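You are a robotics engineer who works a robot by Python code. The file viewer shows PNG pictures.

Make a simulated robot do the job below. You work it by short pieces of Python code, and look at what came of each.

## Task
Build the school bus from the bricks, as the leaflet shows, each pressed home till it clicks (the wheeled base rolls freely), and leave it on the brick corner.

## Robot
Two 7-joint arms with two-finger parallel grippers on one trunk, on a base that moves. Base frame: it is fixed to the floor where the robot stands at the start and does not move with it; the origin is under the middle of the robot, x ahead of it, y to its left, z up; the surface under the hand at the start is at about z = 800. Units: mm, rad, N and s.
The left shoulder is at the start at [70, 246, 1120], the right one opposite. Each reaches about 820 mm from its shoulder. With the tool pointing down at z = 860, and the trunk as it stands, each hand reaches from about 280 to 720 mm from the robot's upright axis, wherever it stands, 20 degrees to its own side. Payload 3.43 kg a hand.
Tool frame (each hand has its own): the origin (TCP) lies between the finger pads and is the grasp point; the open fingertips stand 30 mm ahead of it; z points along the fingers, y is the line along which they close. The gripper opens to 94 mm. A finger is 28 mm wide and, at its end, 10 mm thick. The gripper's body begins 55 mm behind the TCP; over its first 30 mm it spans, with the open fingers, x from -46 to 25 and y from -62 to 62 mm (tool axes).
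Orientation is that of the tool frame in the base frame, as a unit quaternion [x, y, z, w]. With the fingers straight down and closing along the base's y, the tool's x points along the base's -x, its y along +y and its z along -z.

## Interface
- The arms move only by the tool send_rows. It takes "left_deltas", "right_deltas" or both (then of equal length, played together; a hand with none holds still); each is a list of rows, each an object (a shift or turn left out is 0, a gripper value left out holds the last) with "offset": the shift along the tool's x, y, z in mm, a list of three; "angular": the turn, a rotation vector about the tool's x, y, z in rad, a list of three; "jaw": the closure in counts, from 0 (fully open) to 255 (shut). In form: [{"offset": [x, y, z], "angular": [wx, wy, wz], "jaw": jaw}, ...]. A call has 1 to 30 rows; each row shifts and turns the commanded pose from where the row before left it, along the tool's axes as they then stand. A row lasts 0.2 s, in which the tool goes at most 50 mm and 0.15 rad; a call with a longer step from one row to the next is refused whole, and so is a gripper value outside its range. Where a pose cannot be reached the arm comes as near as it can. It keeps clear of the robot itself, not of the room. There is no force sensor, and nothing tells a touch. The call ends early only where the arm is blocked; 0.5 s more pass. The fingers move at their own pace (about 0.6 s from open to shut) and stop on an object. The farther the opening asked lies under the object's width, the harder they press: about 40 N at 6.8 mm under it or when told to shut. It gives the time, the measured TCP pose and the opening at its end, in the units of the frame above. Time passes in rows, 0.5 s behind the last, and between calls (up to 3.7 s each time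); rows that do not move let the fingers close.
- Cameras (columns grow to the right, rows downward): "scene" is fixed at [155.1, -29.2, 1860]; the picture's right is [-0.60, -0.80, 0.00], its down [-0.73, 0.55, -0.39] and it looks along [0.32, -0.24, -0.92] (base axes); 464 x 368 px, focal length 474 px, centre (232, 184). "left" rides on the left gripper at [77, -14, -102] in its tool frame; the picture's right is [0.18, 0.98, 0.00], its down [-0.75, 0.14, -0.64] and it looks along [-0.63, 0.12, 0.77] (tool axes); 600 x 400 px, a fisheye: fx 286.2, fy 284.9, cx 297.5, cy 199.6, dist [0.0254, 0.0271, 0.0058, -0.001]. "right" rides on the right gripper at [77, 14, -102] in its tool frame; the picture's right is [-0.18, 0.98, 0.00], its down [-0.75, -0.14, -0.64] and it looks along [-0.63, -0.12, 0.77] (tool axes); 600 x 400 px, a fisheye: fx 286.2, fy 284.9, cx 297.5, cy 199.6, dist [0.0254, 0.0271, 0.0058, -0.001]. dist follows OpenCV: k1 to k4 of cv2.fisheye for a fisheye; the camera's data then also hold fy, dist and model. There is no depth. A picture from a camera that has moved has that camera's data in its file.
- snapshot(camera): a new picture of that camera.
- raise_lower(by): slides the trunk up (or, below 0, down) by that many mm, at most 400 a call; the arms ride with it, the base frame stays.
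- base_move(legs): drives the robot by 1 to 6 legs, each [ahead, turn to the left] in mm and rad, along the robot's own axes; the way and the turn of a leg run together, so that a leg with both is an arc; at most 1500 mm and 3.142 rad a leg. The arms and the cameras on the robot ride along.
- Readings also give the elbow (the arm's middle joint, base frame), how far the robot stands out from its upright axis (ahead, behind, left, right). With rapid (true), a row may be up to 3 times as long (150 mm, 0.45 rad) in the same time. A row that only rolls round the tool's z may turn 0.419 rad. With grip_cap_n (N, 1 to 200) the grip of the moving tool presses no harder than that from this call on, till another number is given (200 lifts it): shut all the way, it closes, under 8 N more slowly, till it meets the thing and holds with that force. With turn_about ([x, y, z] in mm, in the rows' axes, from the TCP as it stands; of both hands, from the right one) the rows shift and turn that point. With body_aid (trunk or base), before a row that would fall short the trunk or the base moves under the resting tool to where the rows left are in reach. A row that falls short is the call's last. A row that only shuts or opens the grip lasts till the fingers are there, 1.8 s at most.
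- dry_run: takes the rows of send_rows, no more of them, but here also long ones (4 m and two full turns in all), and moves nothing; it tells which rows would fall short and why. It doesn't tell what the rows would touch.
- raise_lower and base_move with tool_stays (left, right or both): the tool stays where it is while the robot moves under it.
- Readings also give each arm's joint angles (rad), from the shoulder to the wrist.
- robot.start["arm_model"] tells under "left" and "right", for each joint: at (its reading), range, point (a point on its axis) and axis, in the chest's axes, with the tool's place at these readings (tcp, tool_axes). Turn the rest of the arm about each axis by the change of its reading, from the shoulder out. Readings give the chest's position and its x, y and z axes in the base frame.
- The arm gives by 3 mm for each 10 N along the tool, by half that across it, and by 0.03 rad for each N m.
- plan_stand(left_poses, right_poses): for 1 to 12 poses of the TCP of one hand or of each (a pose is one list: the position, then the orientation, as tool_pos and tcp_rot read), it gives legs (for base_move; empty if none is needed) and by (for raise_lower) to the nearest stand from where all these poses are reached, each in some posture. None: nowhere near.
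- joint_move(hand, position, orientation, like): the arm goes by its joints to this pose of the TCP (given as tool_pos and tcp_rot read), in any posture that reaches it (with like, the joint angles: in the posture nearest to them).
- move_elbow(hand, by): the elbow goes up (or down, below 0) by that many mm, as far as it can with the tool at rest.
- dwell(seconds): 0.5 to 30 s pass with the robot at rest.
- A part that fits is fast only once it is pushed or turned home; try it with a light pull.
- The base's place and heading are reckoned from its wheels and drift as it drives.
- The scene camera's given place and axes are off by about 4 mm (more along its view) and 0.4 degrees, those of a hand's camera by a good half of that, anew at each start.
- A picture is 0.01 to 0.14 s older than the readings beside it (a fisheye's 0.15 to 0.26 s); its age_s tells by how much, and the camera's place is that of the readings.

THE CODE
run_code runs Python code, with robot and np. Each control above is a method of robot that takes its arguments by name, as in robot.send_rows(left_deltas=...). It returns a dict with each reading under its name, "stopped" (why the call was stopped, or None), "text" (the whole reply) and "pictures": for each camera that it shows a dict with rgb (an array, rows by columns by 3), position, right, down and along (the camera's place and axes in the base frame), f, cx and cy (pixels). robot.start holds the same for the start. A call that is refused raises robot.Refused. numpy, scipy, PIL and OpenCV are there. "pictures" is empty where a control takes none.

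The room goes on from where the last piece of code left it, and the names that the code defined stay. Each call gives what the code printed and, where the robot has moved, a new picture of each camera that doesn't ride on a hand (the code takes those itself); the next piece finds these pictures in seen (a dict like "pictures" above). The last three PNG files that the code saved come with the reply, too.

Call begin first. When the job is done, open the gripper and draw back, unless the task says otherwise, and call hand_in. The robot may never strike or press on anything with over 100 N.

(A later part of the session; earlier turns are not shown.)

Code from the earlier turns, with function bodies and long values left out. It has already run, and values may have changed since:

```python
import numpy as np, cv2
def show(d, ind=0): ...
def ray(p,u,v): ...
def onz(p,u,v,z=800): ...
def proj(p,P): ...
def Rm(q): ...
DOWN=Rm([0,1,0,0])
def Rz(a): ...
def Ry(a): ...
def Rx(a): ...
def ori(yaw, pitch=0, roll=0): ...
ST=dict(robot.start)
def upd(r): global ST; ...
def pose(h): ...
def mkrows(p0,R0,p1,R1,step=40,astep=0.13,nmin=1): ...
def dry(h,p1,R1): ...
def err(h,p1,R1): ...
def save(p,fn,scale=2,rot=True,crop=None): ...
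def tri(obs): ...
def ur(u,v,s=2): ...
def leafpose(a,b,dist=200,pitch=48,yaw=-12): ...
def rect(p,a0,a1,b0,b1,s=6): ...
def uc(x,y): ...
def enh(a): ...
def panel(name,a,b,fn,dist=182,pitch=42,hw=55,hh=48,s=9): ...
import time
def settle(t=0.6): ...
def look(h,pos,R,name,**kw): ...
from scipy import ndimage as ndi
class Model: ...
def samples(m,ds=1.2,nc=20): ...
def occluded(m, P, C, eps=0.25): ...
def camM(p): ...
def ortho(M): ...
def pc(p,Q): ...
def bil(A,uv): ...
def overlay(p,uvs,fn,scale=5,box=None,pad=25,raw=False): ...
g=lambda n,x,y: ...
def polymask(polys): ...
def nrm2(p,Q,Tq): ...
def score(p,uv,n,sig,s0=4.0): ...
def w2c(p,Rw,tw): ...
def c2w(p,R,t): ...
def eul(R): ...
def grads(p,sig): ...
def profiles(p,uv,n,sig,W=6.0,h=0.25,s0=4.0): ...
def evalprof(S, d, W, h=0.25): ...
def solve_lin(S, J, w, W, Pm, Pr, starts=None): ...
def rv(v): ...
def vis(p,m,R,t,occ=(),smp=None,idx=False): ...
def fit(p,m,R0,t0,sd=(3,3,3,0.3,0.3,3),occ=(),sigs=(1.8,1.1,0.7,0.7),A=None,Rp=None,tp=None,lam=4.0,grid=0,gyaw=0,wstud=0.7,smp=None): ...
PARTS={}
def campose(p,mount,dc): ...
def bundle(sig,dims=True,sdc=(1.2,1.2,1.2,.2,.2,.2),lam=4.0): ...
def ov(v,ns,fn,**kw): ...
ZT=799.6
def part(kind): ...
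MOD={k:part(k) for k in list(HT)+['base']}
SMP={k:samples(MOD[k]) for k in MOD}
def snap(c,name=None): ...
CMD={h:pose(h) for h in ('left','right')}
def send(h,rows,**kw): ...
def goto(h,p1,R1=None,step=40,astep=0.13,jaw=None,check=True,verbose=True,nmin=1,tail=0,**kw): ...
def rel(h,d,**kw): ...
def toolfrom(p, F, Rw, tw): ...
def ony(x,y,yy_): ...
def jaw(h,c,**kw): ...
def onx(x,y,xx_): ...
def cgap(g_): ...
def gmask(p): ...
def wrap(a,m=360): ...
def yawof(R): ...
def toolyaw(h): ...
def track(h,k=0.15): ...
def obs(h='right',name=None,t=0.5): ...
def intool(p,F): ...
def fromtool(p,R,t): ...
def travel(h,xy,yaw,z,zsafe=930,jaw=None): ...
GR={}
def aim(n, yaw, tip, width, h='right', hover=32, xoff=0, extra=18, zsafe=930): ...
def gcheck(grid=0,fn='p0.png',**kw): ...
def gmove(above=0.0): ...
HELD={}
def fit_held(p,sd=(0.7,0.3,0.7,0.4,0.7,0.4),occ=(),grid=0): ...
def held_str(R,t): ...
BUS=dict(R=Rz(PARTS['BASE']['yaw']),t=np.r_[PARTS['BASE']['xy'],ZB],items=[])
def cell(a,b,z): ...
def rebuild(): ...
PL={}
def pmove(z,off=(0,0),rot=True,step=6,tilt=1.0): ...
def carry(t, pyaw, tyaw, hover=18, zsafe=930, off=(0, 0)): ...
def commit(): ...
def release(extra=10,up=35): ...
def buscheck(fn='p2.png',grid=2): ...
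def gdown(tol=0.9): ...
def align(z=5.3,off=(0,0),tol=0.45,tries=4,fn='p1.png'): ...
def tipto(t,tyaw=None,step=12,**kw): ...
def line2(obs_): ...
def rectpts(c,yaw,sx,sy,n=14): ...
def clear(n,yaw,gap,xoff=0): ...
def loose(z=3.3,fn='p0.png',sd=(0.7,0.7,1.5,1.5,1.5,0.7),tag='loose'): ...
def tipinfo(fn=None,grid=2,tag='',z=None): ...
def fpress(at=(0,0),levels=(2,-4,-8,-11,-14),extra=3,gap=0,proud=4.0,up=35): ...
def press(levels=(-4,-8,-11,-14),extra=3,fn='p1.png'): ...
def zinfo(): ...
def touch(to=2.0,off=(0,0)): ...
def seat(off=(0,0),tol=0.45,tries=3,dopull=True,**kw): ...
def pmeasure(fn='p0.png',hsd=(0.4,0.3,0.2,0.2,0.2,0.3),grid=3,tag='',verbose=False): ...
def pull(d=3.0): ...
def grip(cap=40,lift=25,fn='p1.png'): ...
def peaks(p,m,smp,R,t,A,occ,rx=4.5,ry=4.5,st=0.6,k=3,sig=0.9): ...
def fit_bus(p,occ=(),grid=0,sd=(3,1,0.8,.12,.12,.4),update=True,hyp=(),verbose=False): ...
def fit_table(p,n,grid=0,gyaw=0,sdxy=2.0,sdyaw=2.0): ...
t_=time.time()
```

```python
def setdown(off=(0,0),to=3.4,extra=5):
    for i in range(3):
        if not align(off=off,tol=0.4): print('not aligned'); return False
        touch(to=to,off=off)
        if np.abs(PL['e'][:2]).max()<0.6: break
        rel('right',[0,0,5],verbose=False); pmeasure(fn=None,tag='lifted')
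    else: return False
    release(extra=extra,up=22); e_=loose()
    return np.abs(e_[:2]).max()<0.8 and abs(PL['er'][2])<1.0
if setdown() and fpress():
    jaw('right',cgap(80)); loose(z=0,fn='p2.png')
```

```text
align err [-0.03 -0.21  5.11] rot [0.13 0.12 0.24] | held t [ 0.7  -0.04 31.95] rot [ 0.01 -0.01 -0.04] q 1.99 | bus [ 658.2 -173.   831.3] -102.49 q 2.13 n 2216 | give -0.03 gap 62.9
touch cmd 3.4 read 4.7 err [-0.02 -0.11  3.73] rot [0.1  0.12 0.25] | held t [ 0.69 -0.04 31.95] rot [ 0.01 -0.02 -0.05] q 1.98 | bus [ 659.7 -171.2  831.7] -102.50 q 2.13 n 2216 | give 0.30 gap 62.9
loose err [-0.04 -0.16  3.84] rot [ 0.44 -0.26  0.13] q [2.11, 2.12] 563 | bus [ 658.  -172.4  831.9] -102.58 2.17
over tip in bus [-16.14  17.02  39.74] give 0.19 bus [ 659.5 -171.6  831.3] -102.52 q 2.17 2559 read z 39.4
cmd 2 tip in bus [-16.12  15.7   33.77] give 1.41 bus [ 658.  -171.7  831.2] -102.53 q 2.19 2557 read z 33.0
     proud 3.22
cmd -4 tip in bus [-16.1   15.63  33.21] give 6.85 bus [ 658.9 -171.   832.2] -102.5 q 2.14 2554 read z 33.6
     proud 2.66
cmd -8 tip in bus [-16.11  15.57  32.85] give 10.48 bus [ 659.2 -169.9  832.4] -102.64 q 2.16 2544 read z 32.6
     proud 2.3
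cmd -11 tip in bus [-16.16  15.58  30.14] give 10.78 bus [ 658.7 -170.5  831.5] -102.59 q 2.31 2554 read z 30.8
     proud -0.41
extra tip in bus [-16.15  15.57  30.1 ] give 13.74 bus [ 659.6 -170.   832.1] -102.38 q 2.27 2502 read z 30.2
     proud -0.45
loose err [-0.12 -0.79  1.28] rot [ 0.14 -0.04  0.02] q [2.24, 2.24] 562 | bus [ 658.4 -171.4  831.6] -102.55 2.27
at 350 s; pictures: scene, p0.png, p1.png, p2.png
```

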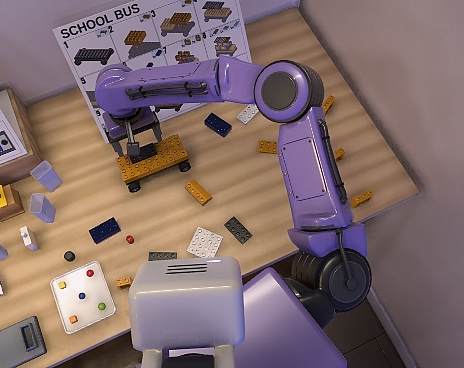

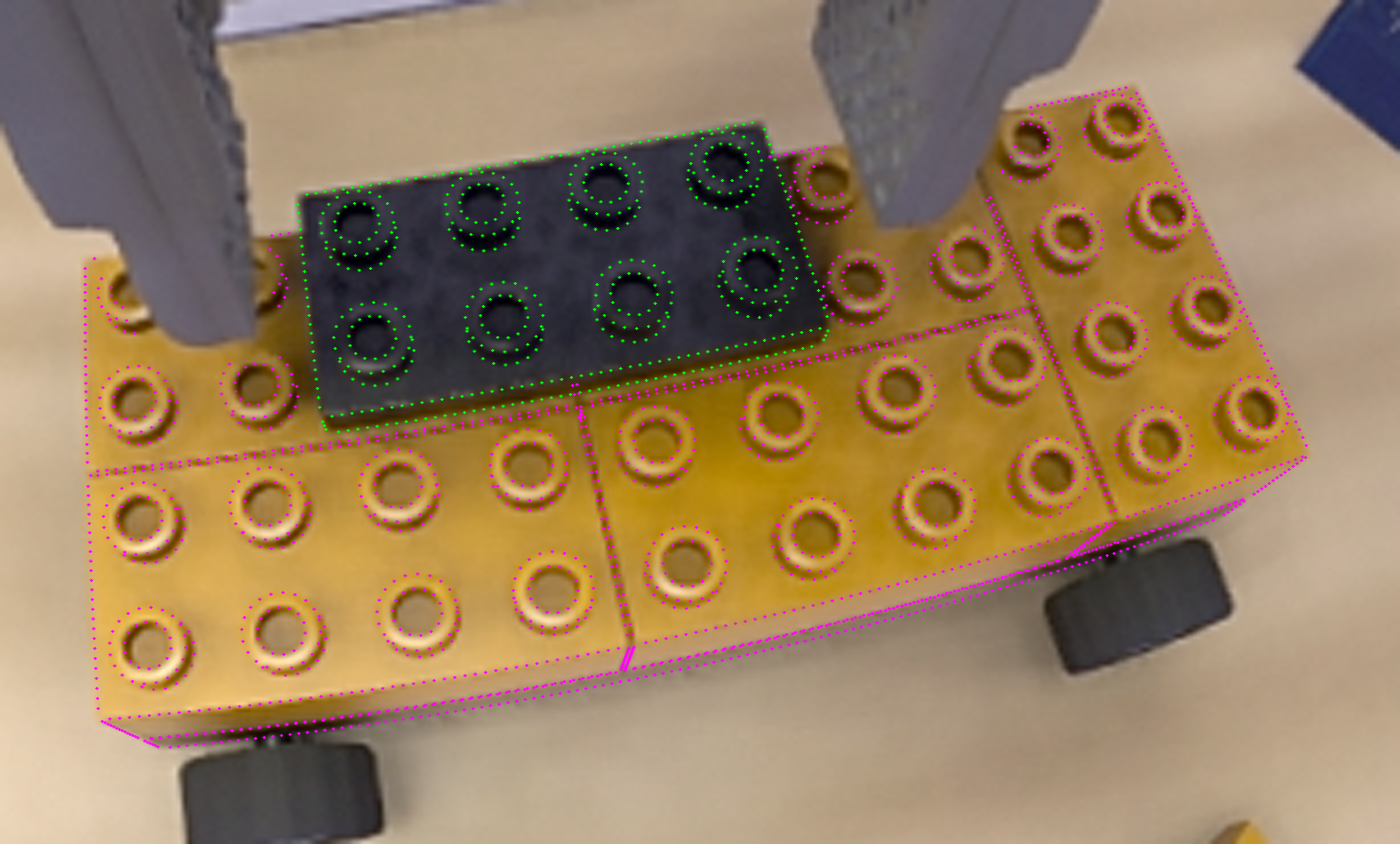

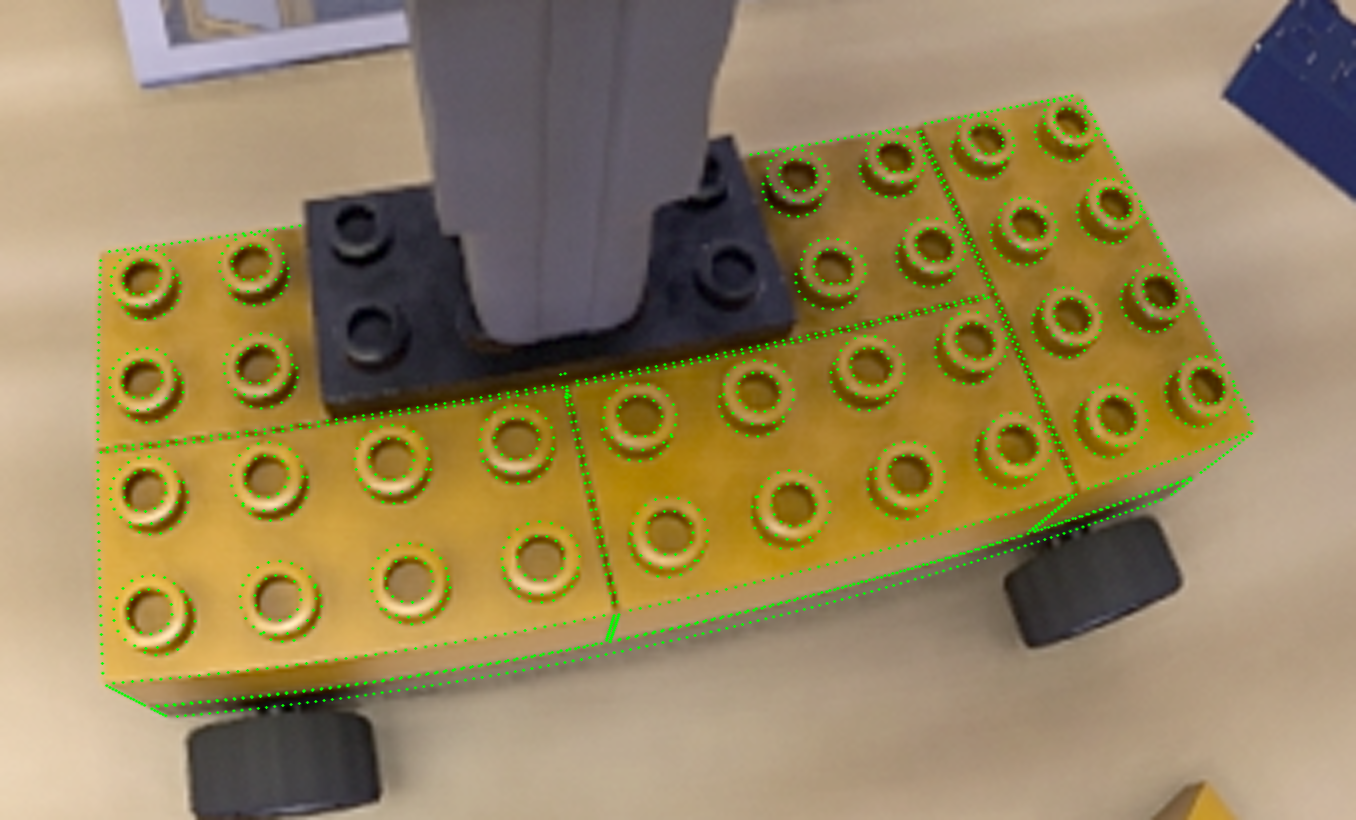

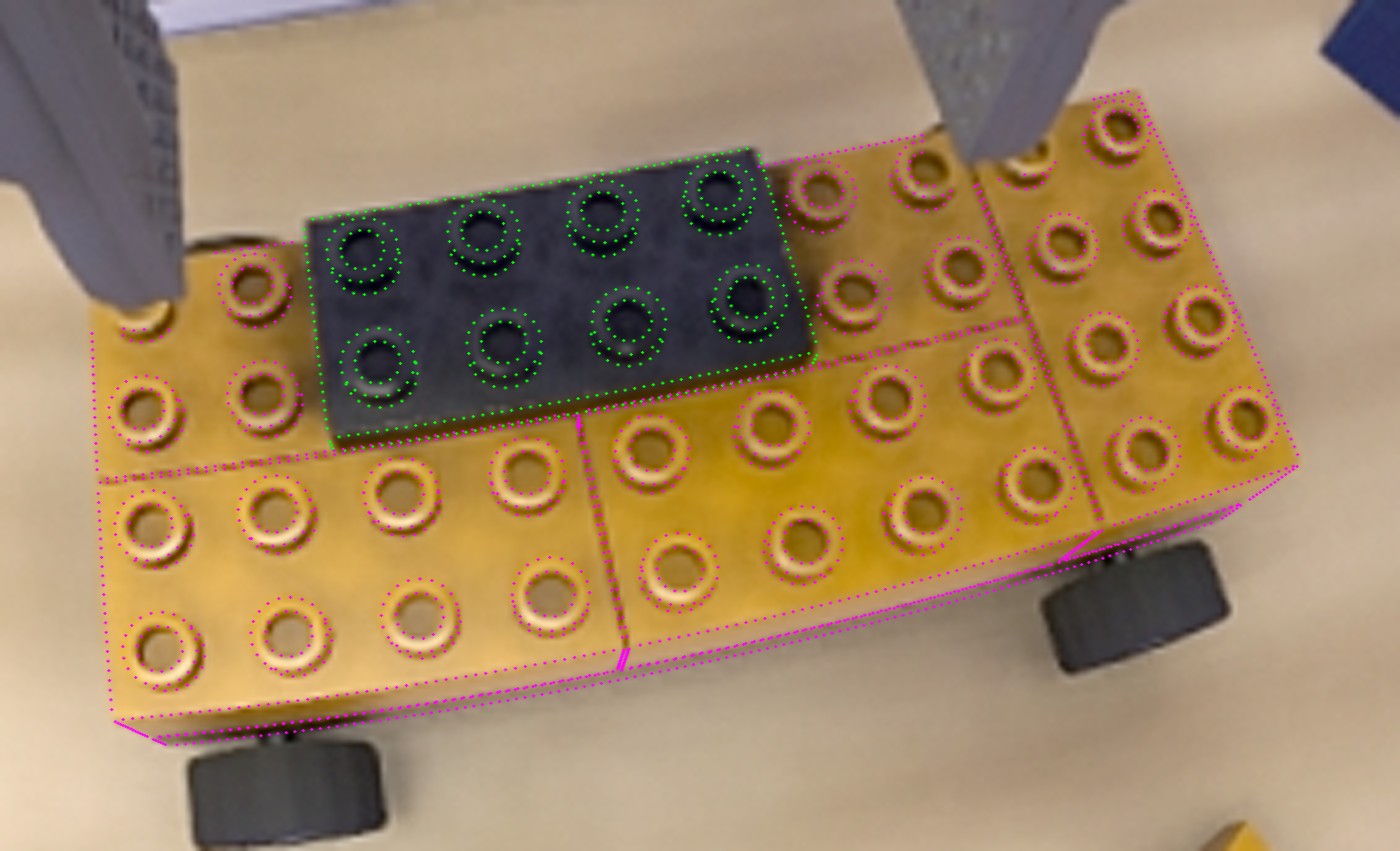

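```python
def feel(xy,top,over=2.0,up=8):
    tipto(np.r_[xy,top+5]); tipto(np.r_[xy,top-over],step=3); tip,give=tipinfo(tag='feel'); print('   proud',round(tip[2]-top,2)); rel('right',[0,0,up+over],verbose=False); return tip[2]-top
commit(); jaw('right',255)
feel(cell(3,3,0)[:2],19.2+6.4+4.95); feel(cell(5,3,0)[:2],19.2+6.4+4.95); feel(cell(5,1,0)[:2],19.2+4.95,up=30)
```

```text
placed ['Y2', 'Y1', 'Y5', 'Y4', 'Y3', 'K3']
feel tip in bus [-33.88  16.48  30.46] give 1.91 bus [ 658.9 -171.8  831.4] -102.59 q 2.26 2877 read z 29.5
   proud -0.09
feel tip in bus [-1.61 15.66 30.31] give 1.76 bus [ 658.8 -171.5  832.3] -102.49 q 2.33 2927 read z 31.1
   proud -0.24
feel tip in bus [ -1.6  -16.81  23.74] give 1.59 bus [ 658.7 -171.5  831.5] -102.43 q 2.32 2342 read z 23.2
   proud -0.41
at 361 s; pictures: scene
```

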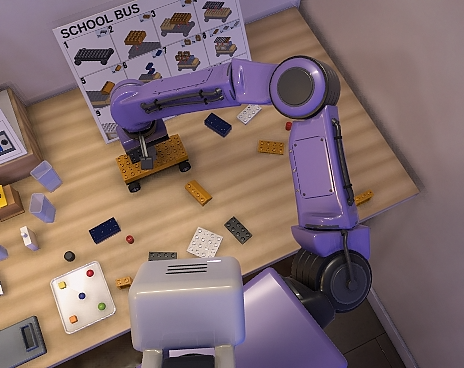

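```python
def elbow_fix(zmax=1270,by=-60):
    if ST['right_elbow'][2]>zmax:
        upd(robot.move_elbow(hand='right',by=by)); print('elbow',ST['right_elbow'],ST['right_joint angles'])
F=aim('K4',60,2.0,64,extra=16)
gmove(above=4); gcheck(); gdown(tol=0.7); F=grip()
carry(cell(4,1,19.2),0,-12.5,hover=20,off=(0,-2.2)); pmeasure(fn='p2.png')
pmove(7,off=(0,-1.5),tilt=0.5); pmeasure(fn='p2.png')
```

```text
travel: at [409.6, -459.8, 864.7] yaw 60.1 elbow [81.7, -479.7, 976.7] q [2.416, 2.281, 0.789, 2.271, -1.157, -2.327, -0.049]
K4 world [ 407.9 -459.7  799.5] 150.3 q 2.55 n 562 | in tool [-0.64  1.17 64.4 ] to go [ -0.65   1.06 -32.4 ] dyaw -0.06
K4 world [ 407.3 -459.6  799.6] 150.1 q 2.45 n 562 | in tool [-0.1  -1.05 36.26] to go [ 0.97 -0.44 -4.25] dyaw -0.03
K4 world [ 407.6 -459.5  799.1] 150.1 q 2.48 n 563 | in tool [-0.17  0.28 31.25] to go [-0.16  0.29  0.75] dyaw -0.06
K4 world [ 406.8 -458.5  799.1] 150.2 q 2.55 n 562 | in tool [-0.13  0.28 32.14] to go [-0.18  0.26 -0.14] dyaw -0.04
gap 62.9 62.9
held free t [-0.12 -0.04 32.2 ] rot [-0.12  0.26 -0.13] q 2.51
held t [-0.15 -0.05 32.2 ] rot [-0.    0.05 -0.06] q 2.51 n 491 gap 62.9
!! reading off the command by [-1.2 -4.2  0.9]
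travel: at [642.3, -152.8, 903.0] yaw -12.5 elbow [425.0, -379.2, 1215.0] q [2.009, 0.545, 0.916, 1.623, -0.799, -1.375, 1.487]
 err [ 1.06 -2.19 19.94] rot [0.05 0.09 0.02] | held t [-0.12 -0.06 32.03] rot [-0.01 -0.05 -0.05] q 1.72 | bus [ 658.1 -172.4  831.9] -102.59 q 2.27 n 1394 | give -0.21 gap 62.9
 err [-0.37 -2.23  7.3 ] rot [0.15 0.03 0.03] | held t [-0.22 -0.07 32.03] rot [-0.01 -0.14 -0.08] q 1.92 | bus [ 658.8 -172.2  831.4] -102.48 q 2.42 n 1374 | give 0.09 gap 62.9
at 379 s; pictures: scene, p0.png, p1.png, p2.png
```

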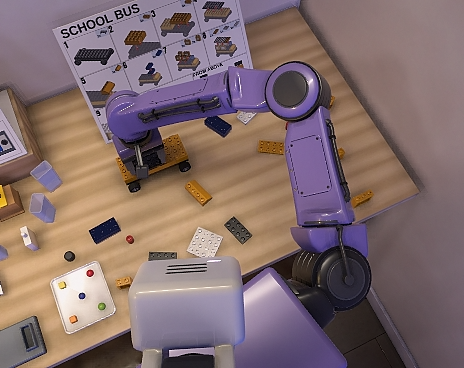

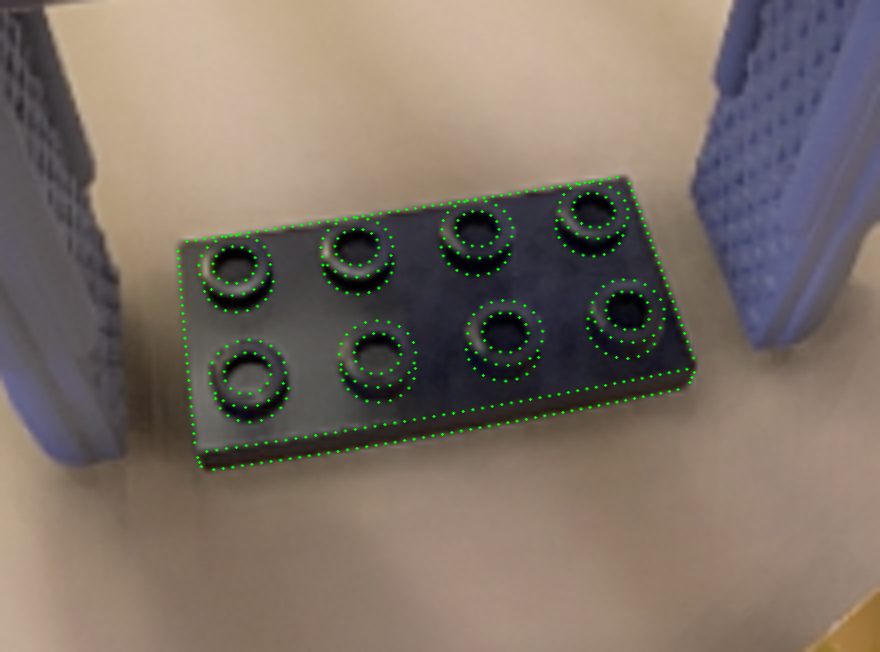

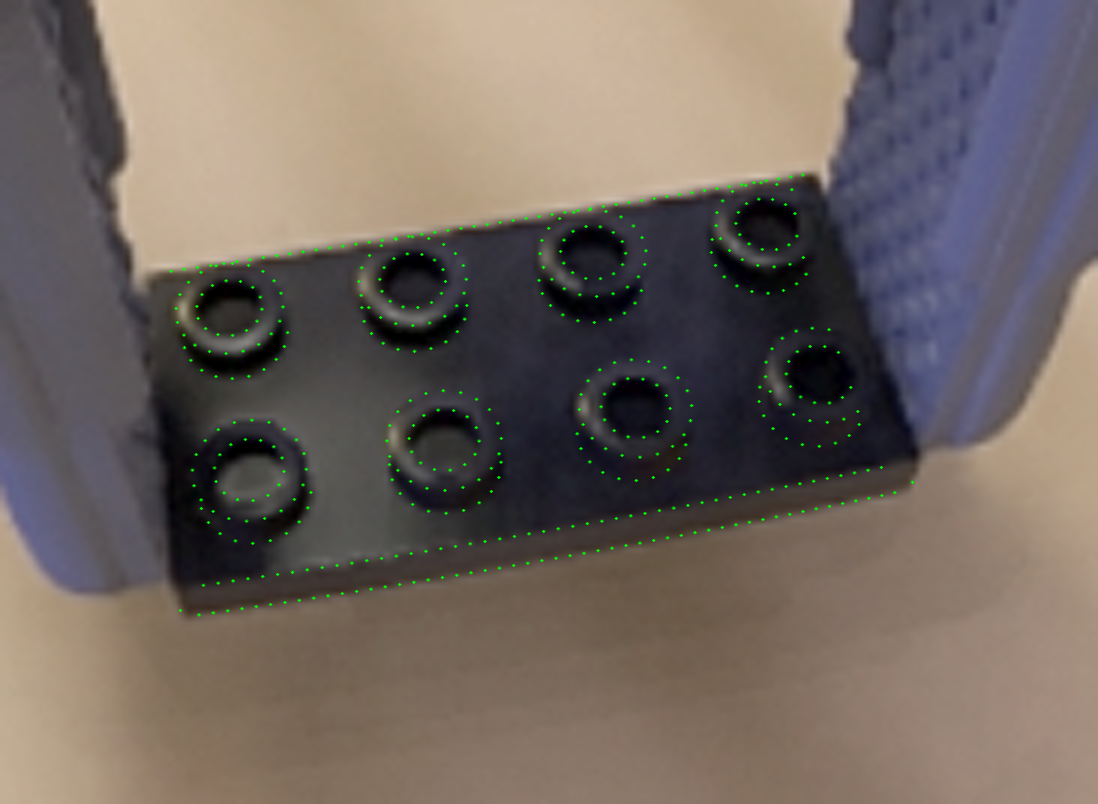

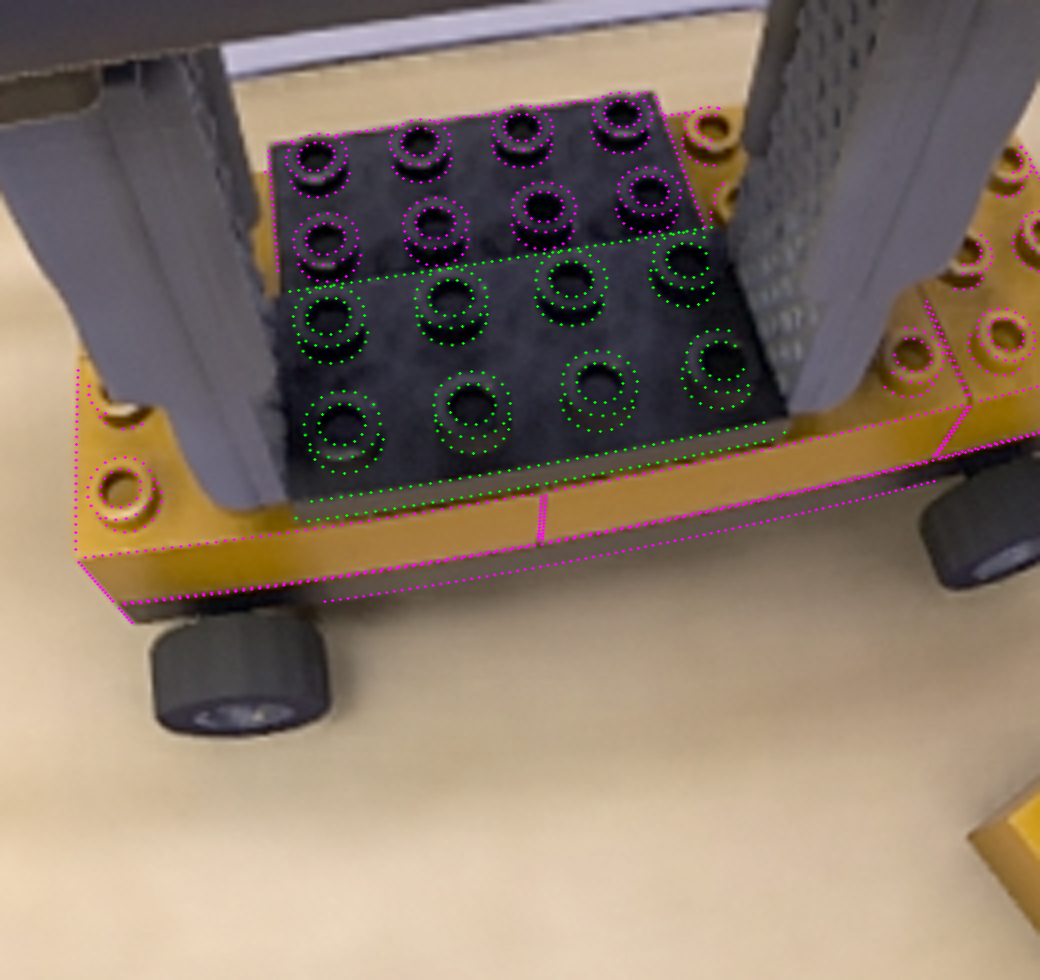

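```python
pmove(5.3,off=(0,-1.2),tilt=0); pmeasure(fn=None)
if setdown(off=(0,-0.15)) and fpress():
    jaw('right',cgap(80)); loose(z=0,fn='p2.png'); commit()
```

```text
err [-0.05 -0.77  4.95] rot [0.15 0.08 0.02] | held t [-0.12 -0.05 31.97] rot [-0.01 -0.12 -0.06] q 1.84 | bus [ 658.8 -171.8  831.2] -102.52 q 2.38 n 1384 | give -0.33 gap 62.9
align err [-0.17 -0.73  5.92] rot [0.16 0.1  0.  ] | held t [-0.11 -0.06 31.95] rot [-0.02 -0.14 -0.03] q 1.80 | bus [ 658.3 -172.7  832.4] -102.57 q 2.38 n 1385 | give 0.28 gap 62.9
  up err [-1.   -0.13  7.32] rot [ 0.11  0.04 -0.01] | held t [-0.14 -0.05 31.99] rot [-0.01 -0.12 -0.04] q 1.76 | bus [ 659.  -172.4  831. ] -102.56 q 2.30 n 1399 | give -0.29 gap 62.9
align err [-0.1  -0.5   6.25] rot [ 0.22  0.1  -0.01] | held t [-0.12 -0.06 31.96] rot [-0.01 -0.15 -0.03] q 1.87 | bus [ 658.4 -172.6  831.7] -102.55 q 2.44 n 1382 | give 0.63 gap 62.9
touch cmd 3.4 read 4.1 err [ 0.78 -0.29  4.24] rot [0.1  0.29 0.03] | held t [-0.1  -0.05 31.96] rot [-0.01 -0.12 -0.04] q 1.83 | bus [ 658.5 -171.7  832.1] -102.57 q 2.39 n 1379 | give 1.48 gap 62.9
lifted err [0.94 0.88 7.97] rot [0.18 0.11 0.  ] | held t [-0.16 -0.07 32.02] rot [-0.02 -0.1  -0.02] q 1.74 | bus [ 658.2 -171.5  831.9] -102.50 q 2.26 n 1413 | give 0.26 gap 62.9
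align err [-1.09 -0.16  5.09] rot [0.13 0.08 0.01] | held t [-0.12 -0.05 31.96] rot [-0.01 -0.13 -0.03] q 1.78 | bus [ 658.  -172.1  831.9] -102.55 q 2.34 n 1395 | give -0.00 gap 62.9
  up err [-0.15 -0.4   6.81] rot [0.12 0.07 0.02] | held t [-0.14 -0.06 31.98] rot [-0.01 -0.12 -0.06] q 1.68 | bus [ 658.6 -172.4  832.2] -102.52 q 2.27 n 1381 | give -0.26 gap 62.9
align err [-0.3  -0.3   5.72] rot [ 0.18  0.04 -0.01] | held t [-0.13 -0.05 31.97] rot [-0.01 -0.13 -0.03] q 1.78 | bus [ 658.4 -172.   831.7] -102.51 q 2.37 n 1398 | give 0.15 gap 62.9
touch cmd 3.4 read 4.7 err [-0.35 -0.23  4.58] rot [0.15 0.05 0.01] | held t [-0.11 -0.05 31.96] rot [-0.01 -0.12 -0.04] q 1.76 | bus [ 658.  -172.   831.5] -102.55 q 2.30 n 1386 | give 1.32 gap 62.9
loose err [0.02 0.02 3.89] rot [ 1.44 -0.35  0.03] q [1.33, 1.71] 563 | bus [ 659.1 -171.9  831.5] -102.47 2.24
over tip in bus [-15.48 -15.22  39.63] give 0.08 bus [ 658.9 -172.5  832.4] -102.58 q 2.34 2051 read z 40.3
cmd 2 tip in bus [-16.32 -16.56  33.64] give 1.17 bus [ 658.8 -171.3  831.8] -102.64 q 2.3 2042 read z 33.7
     proud 3.09
cmd -4 tip in bus [-16.29 -16.55  33.31] give 6.84 bus [ 658.8 -170.9  831.8] -102.64 q 2.34 2043 read z 33.3
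     proud 2.76
cmd -8 tip in bus [-16.3  -16.59  32.92] give 10.45 bus [ 658.6 -170.2  832.8] -102.63 q 2.36 2040 read z 33.5
     proud 2.37
cmd -11 tip in bus [-16.31 -16.58  30.17] give 10.7 bus [ 659.3 -170.7  831.6] -102.63 q 2.32 2033 read z 28.9
     proud -0.38
extra tip in bus [-16.32 -16.57  30.15] give 13.68 bus [ 659.3 -170.7  831.3] -102.61 q 2.27 2048 read z 28.9
     proud -0.4
loose err [ 0.05 -0.06 -0.04] rot [-1.06 -0.52 -0.14] q [1.65, 1.65] 563 | bus [ 659.  -171.9  831.5] -102.48 2.1
placed ['Y2', 'Y1', 'Y5', 'Y4', 'Y3', 'K3', 'K4']
at 405 s; pictures: scene, p0.png, p1.png, p2.png
```

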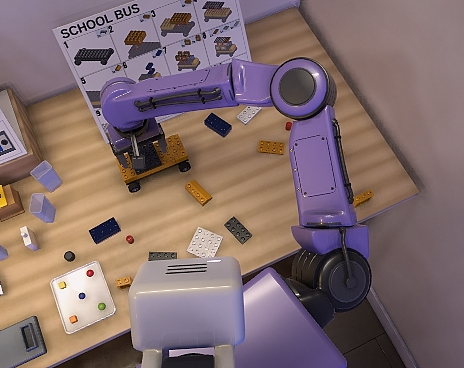

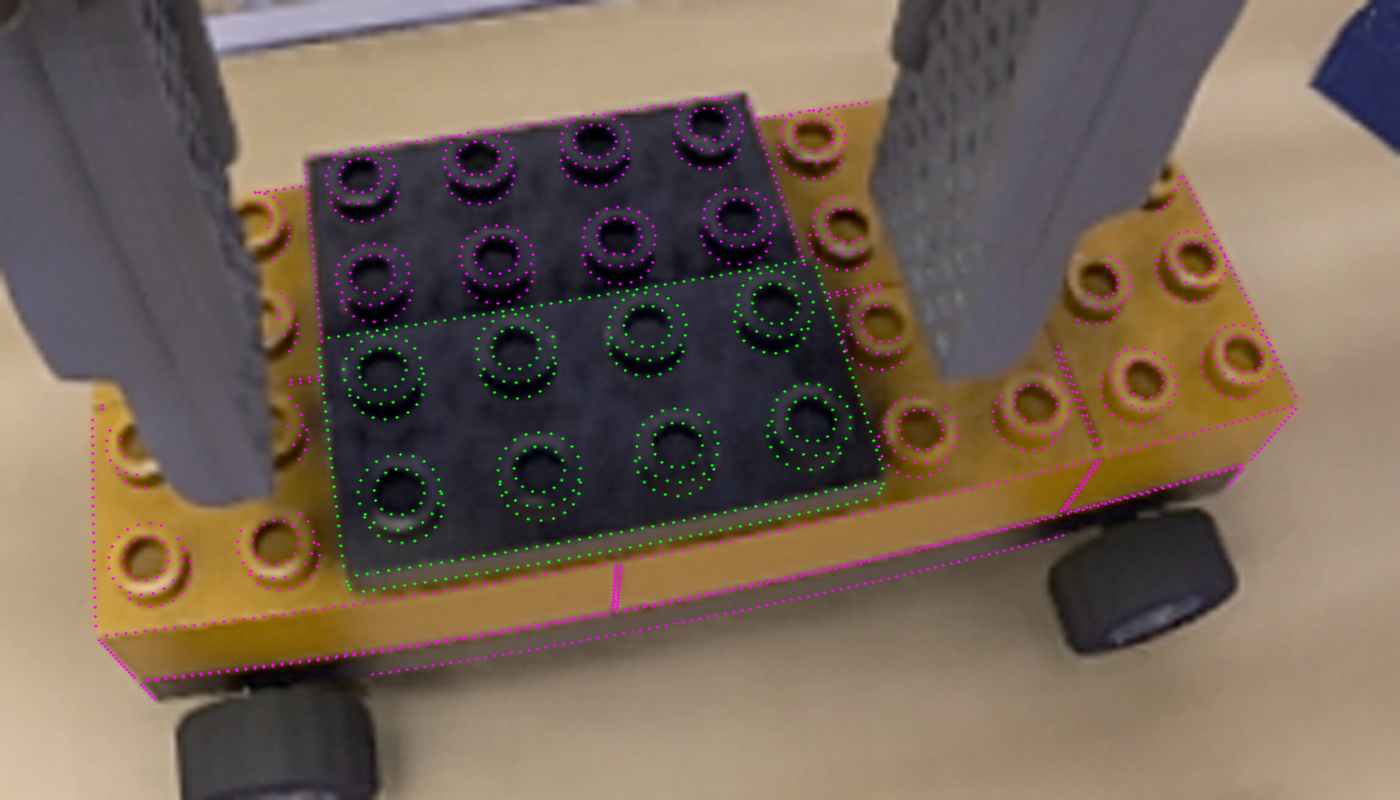

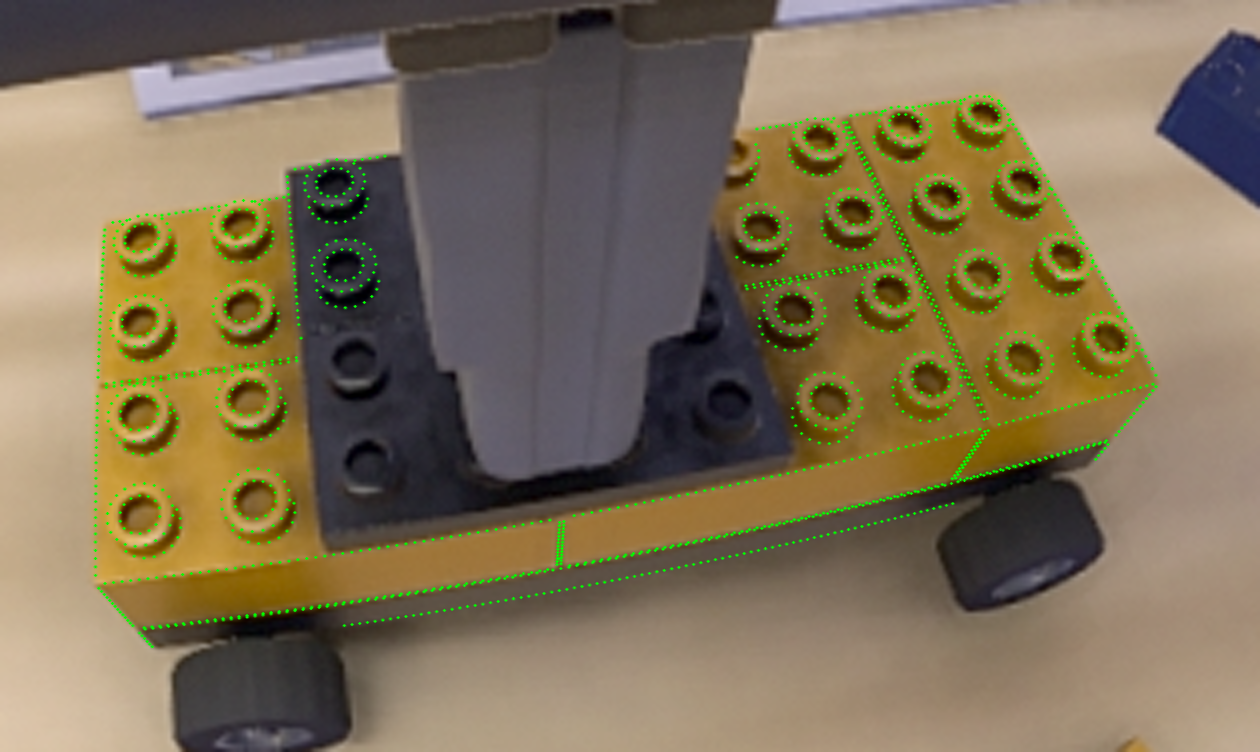

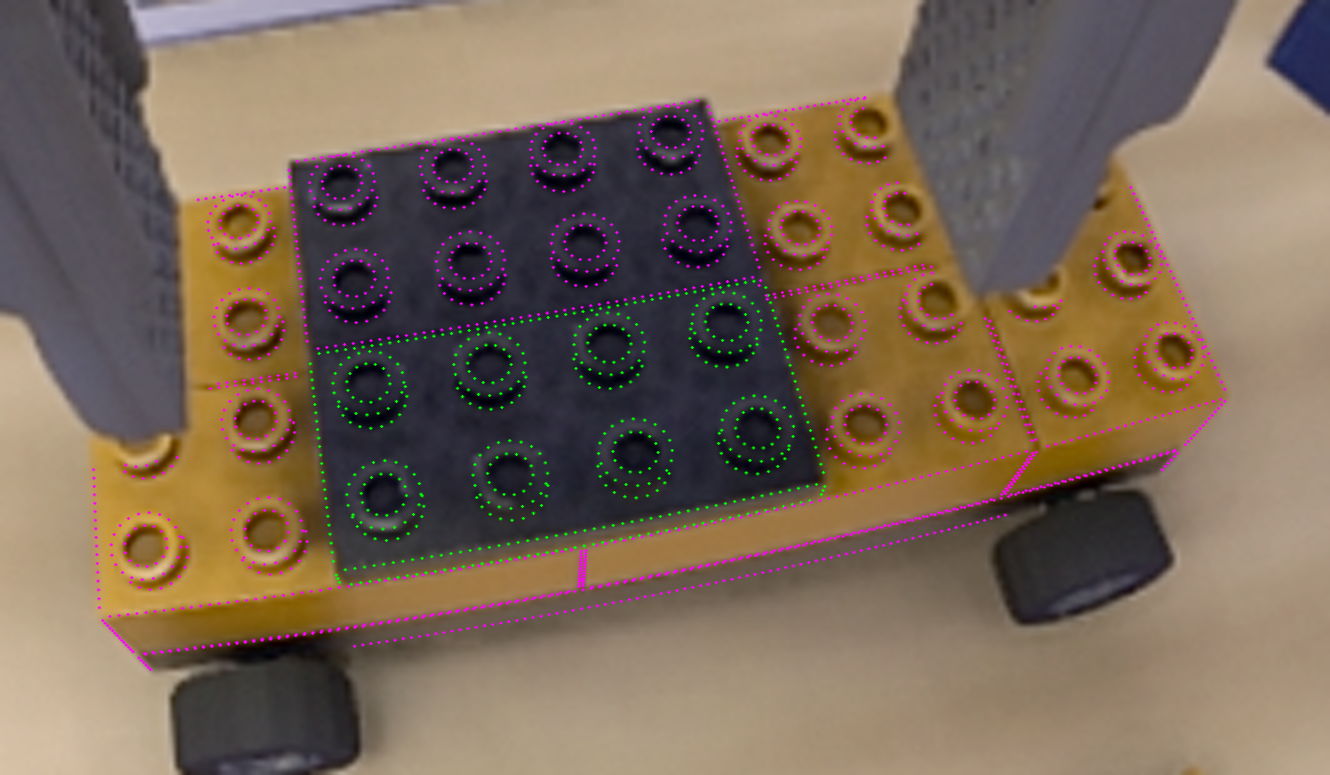

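```python
F=aim('K2',95.6,2.0,64,extra=16)
gmove(above=4); gcheck(); gdown(tol=0.7); F=grip()
carry(cell(1,2,19.2),90,77.5,hover=20,off=(-2.2,0)); pmeasure(fn='p2.png')
pmove(8,off=(-1.8,0),tilt=0.5); pmeasure(fn='p2.png')
```

```text
DRY: right hand would fall short: row 6, 7 (row 6: joint 4 at its end (1 is at the shoulder); short by 13.0 mm and 0.087 rad; the last pose is in reach with the trunk moved by -150.0 mm; with body_aid the robot looks for a place from which the rows are in reach)
Traceback (most recent call last):
  File "code58", line 2, in <module>
    F=aim('K2',95.6,2.0,64,extra=16)
  File "code25", line 40, in aim
    travel(h,xy,yaw,ZT+tip+30+hover,zsafe,jaw=cgap(min(93,width+extra)))
    ~~~~~~^^^^^^^^^^^^^^^^^^^^^^^^^^^^^^^^^^^^^^^^^^^^^^^^^^^^^^^^^^^^^^
  File "code25", line 30, in travel
    goto(h,p0+(np.r_[xy,zs]-p0)*i/n,ori(y0+(yaw-y0)*i/n),jaw=jaw,verbose=False,astep=0.145);
    ~~~~^^^^^^^^^^^^^^^^^^^^^^^^^^^^^^^^^^^^^^^^^^^^^^^^^^^^^^^^^^^^^^^^^^^^^^^^^^^^^^^^^^^
  File "code22", line 52, in goto
    print('DRY:',t); raise RuntimeError('not in reach')
                     ^^^^^^^^^^^^^^^^^^^^^^^^^^^^^^^^^^
RuntimeError: not in reach
at 407 s; pictures: scene
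```

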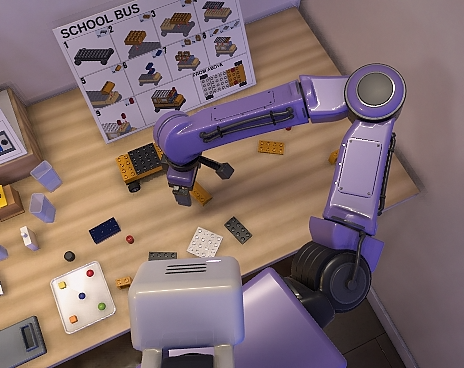

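```python
b0={h:pose(h)[0] for h in CMD}
r=upd(robot.raise_lower(by=110)); settle(); print(r['text'])
for h in CMD: CMD[h]=(CMD[h][0]+[0,0,110],CMD[h][1]); print(h,err(h,*CMD[h]))
goto('right',[CMD['right'][0][0],CMD['right'][0][1],905])
F=aim('K2',95.6,2.0,64,extra=16,zsafe=900)
```

```text
time_s: 409.4
left_tool_pos: [488.1, 278.0, 1210.9]
left_tcp_rot: [-0.001, 1.0, 0.001, -0.002]
left_finger_gap: 94.1
left_joint angles: [2.698, 1.187, 0.885, 2.136, -0.328, -2.121, 1.576]
left_elbow: [250.3, 506.9, 1338.7]
right_tool_pos: [525.2, -195.3, 1038.5]
right_tcp_rot: [-0.355, 0.935, 0.0, 0.001]
right_finger_gap: 80.7
right_joint angles: [2.115, 0.958, 0.981, 2.159, -0.932, -1.545, 0.819]
right_elbow: [353.4, -467.5, 1311.9]
trunk travel left (down, up): [-810.0, 30.0]
robot x, y, heading: [105.9, 0.5, 0.005]
stands out: [471.0, 272.0, 582.0, 543.0]
chest position: [109.5, 0.2, 1231.7]
chest axes: [[1.0, 0.0022, -0.0002], [-0.0022, 1.0, -0.0001], [0.0002, 0.0001, 1.0]]
left (array([ 0.3, -0.6,  1.7]), array([-0.  ,  0.  , -0.11]))
right (array([ 1.1, -1.3, -0.6]), array([-0.11, -0.04, -0.06]))
right at [526.2, -196.0, 903.0] err [ 1.9 -2.  -2. ] [-0.   -0.   -0.06] gap 80.7 t 411.4
travel: at [404.1, -236.1, 864.1] yaw 95.6 elbow [312.5, -504.6, 1229.7] q [1.778, 1.176, 0.674, 2.405, -1.737, -1.244, 0.007]
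K2 world [ 401.7 -235.4  800.2] -174.3 q 2.53 n 563 | in tool [-2.43  2.1  63.45] to go [ -2.31   2.12 -31.46] dyaw 0.13
at 415 s; pictures: scene, p0.png
```

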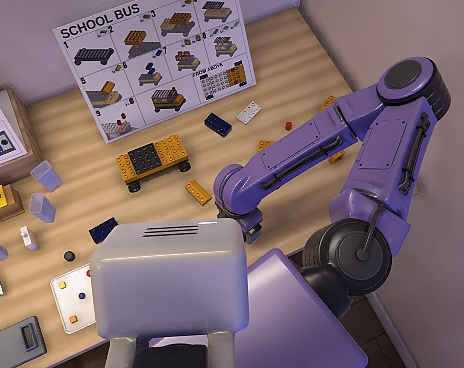

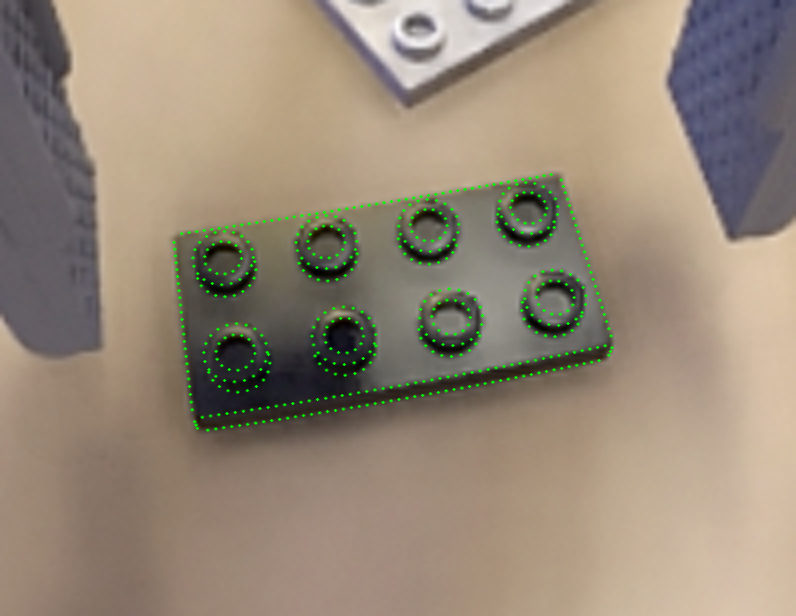

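```python
gmove(above=4); gcheck(); gdown(tol=0.7); F=grip()
goto('right',[430,-220,890],verbose=False); goto('right',[520,-180,920],verbose=False)
carry(cell(1,2,19.2),90,77.5,hover=20,off=(-2.2,0)); pmeasure(fn='p2.png')
pmove(8,off=(-1.8,0),tilt=0.5); pmeasure(fn='p2.png')
```

```text
K2 world [ 401.5 -234.9  800.4] -174.2 q 2.41 n 562 | in tool [ 0.63  0.07 35.85] to go [ 0.   -0.63 -3.85] dyaw 0.17
K2 world [ 402.  -235.5  800.1] -174.2 q 2.42 n 562 | in tool [-0.17 -0.7  31.3 ] to go [0.68 0.25 0.7 ] dyaw -0.35
gap 63.0 63.0
held free t [-0.15 -0.07 31.02] rot [ 0.09 -0.2   0.33] q 2.39
held t [-0.19 -0.06 31.14] rot [-0.03 -0.04  0.22] q 2.4 n 488 gap 63.0
travel: at [673.0, -107.1, 903.5] yaw 77.4 elbow [463.7, -320.6, 1240.8] q [1.665, 0.353, 1.009, 1.319, -0.977, -1.276, -0.112]
!! poor bus fit
 err [-0.35  2.   21.08] rot [ 0.09  0.2  -0.35] | held t [-0.11 -0.05 31.24] rot [-0.06 -0.02  0.23] q 2.61 | bus [ 657.8 -170.7  831.9] -102.39 q 1.73 n 1093 | give 0.96 gap 63.0
Traceback (most recent call last):
  File "code60", line 4, in <module>
    carry(cell(1,2,19.2),90,77.5,hover=20,off=(-2.2,0)); pmeasure(fn='p2.png')
                                                         ~~~~~~~~^^^^^^^^^^^^^
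  File "code49", line 33, in pmeasure
    if Fb['q']<1.8: raise RuntimeError('poor bus fit')
                    ^^^^^^^^^^^^^^^^^^^^^^^^^^^^^^^^^^
RuntimeError: poor bus fit
at 427 s; pictures: scene, p0.png, p1.png, p2.png
```

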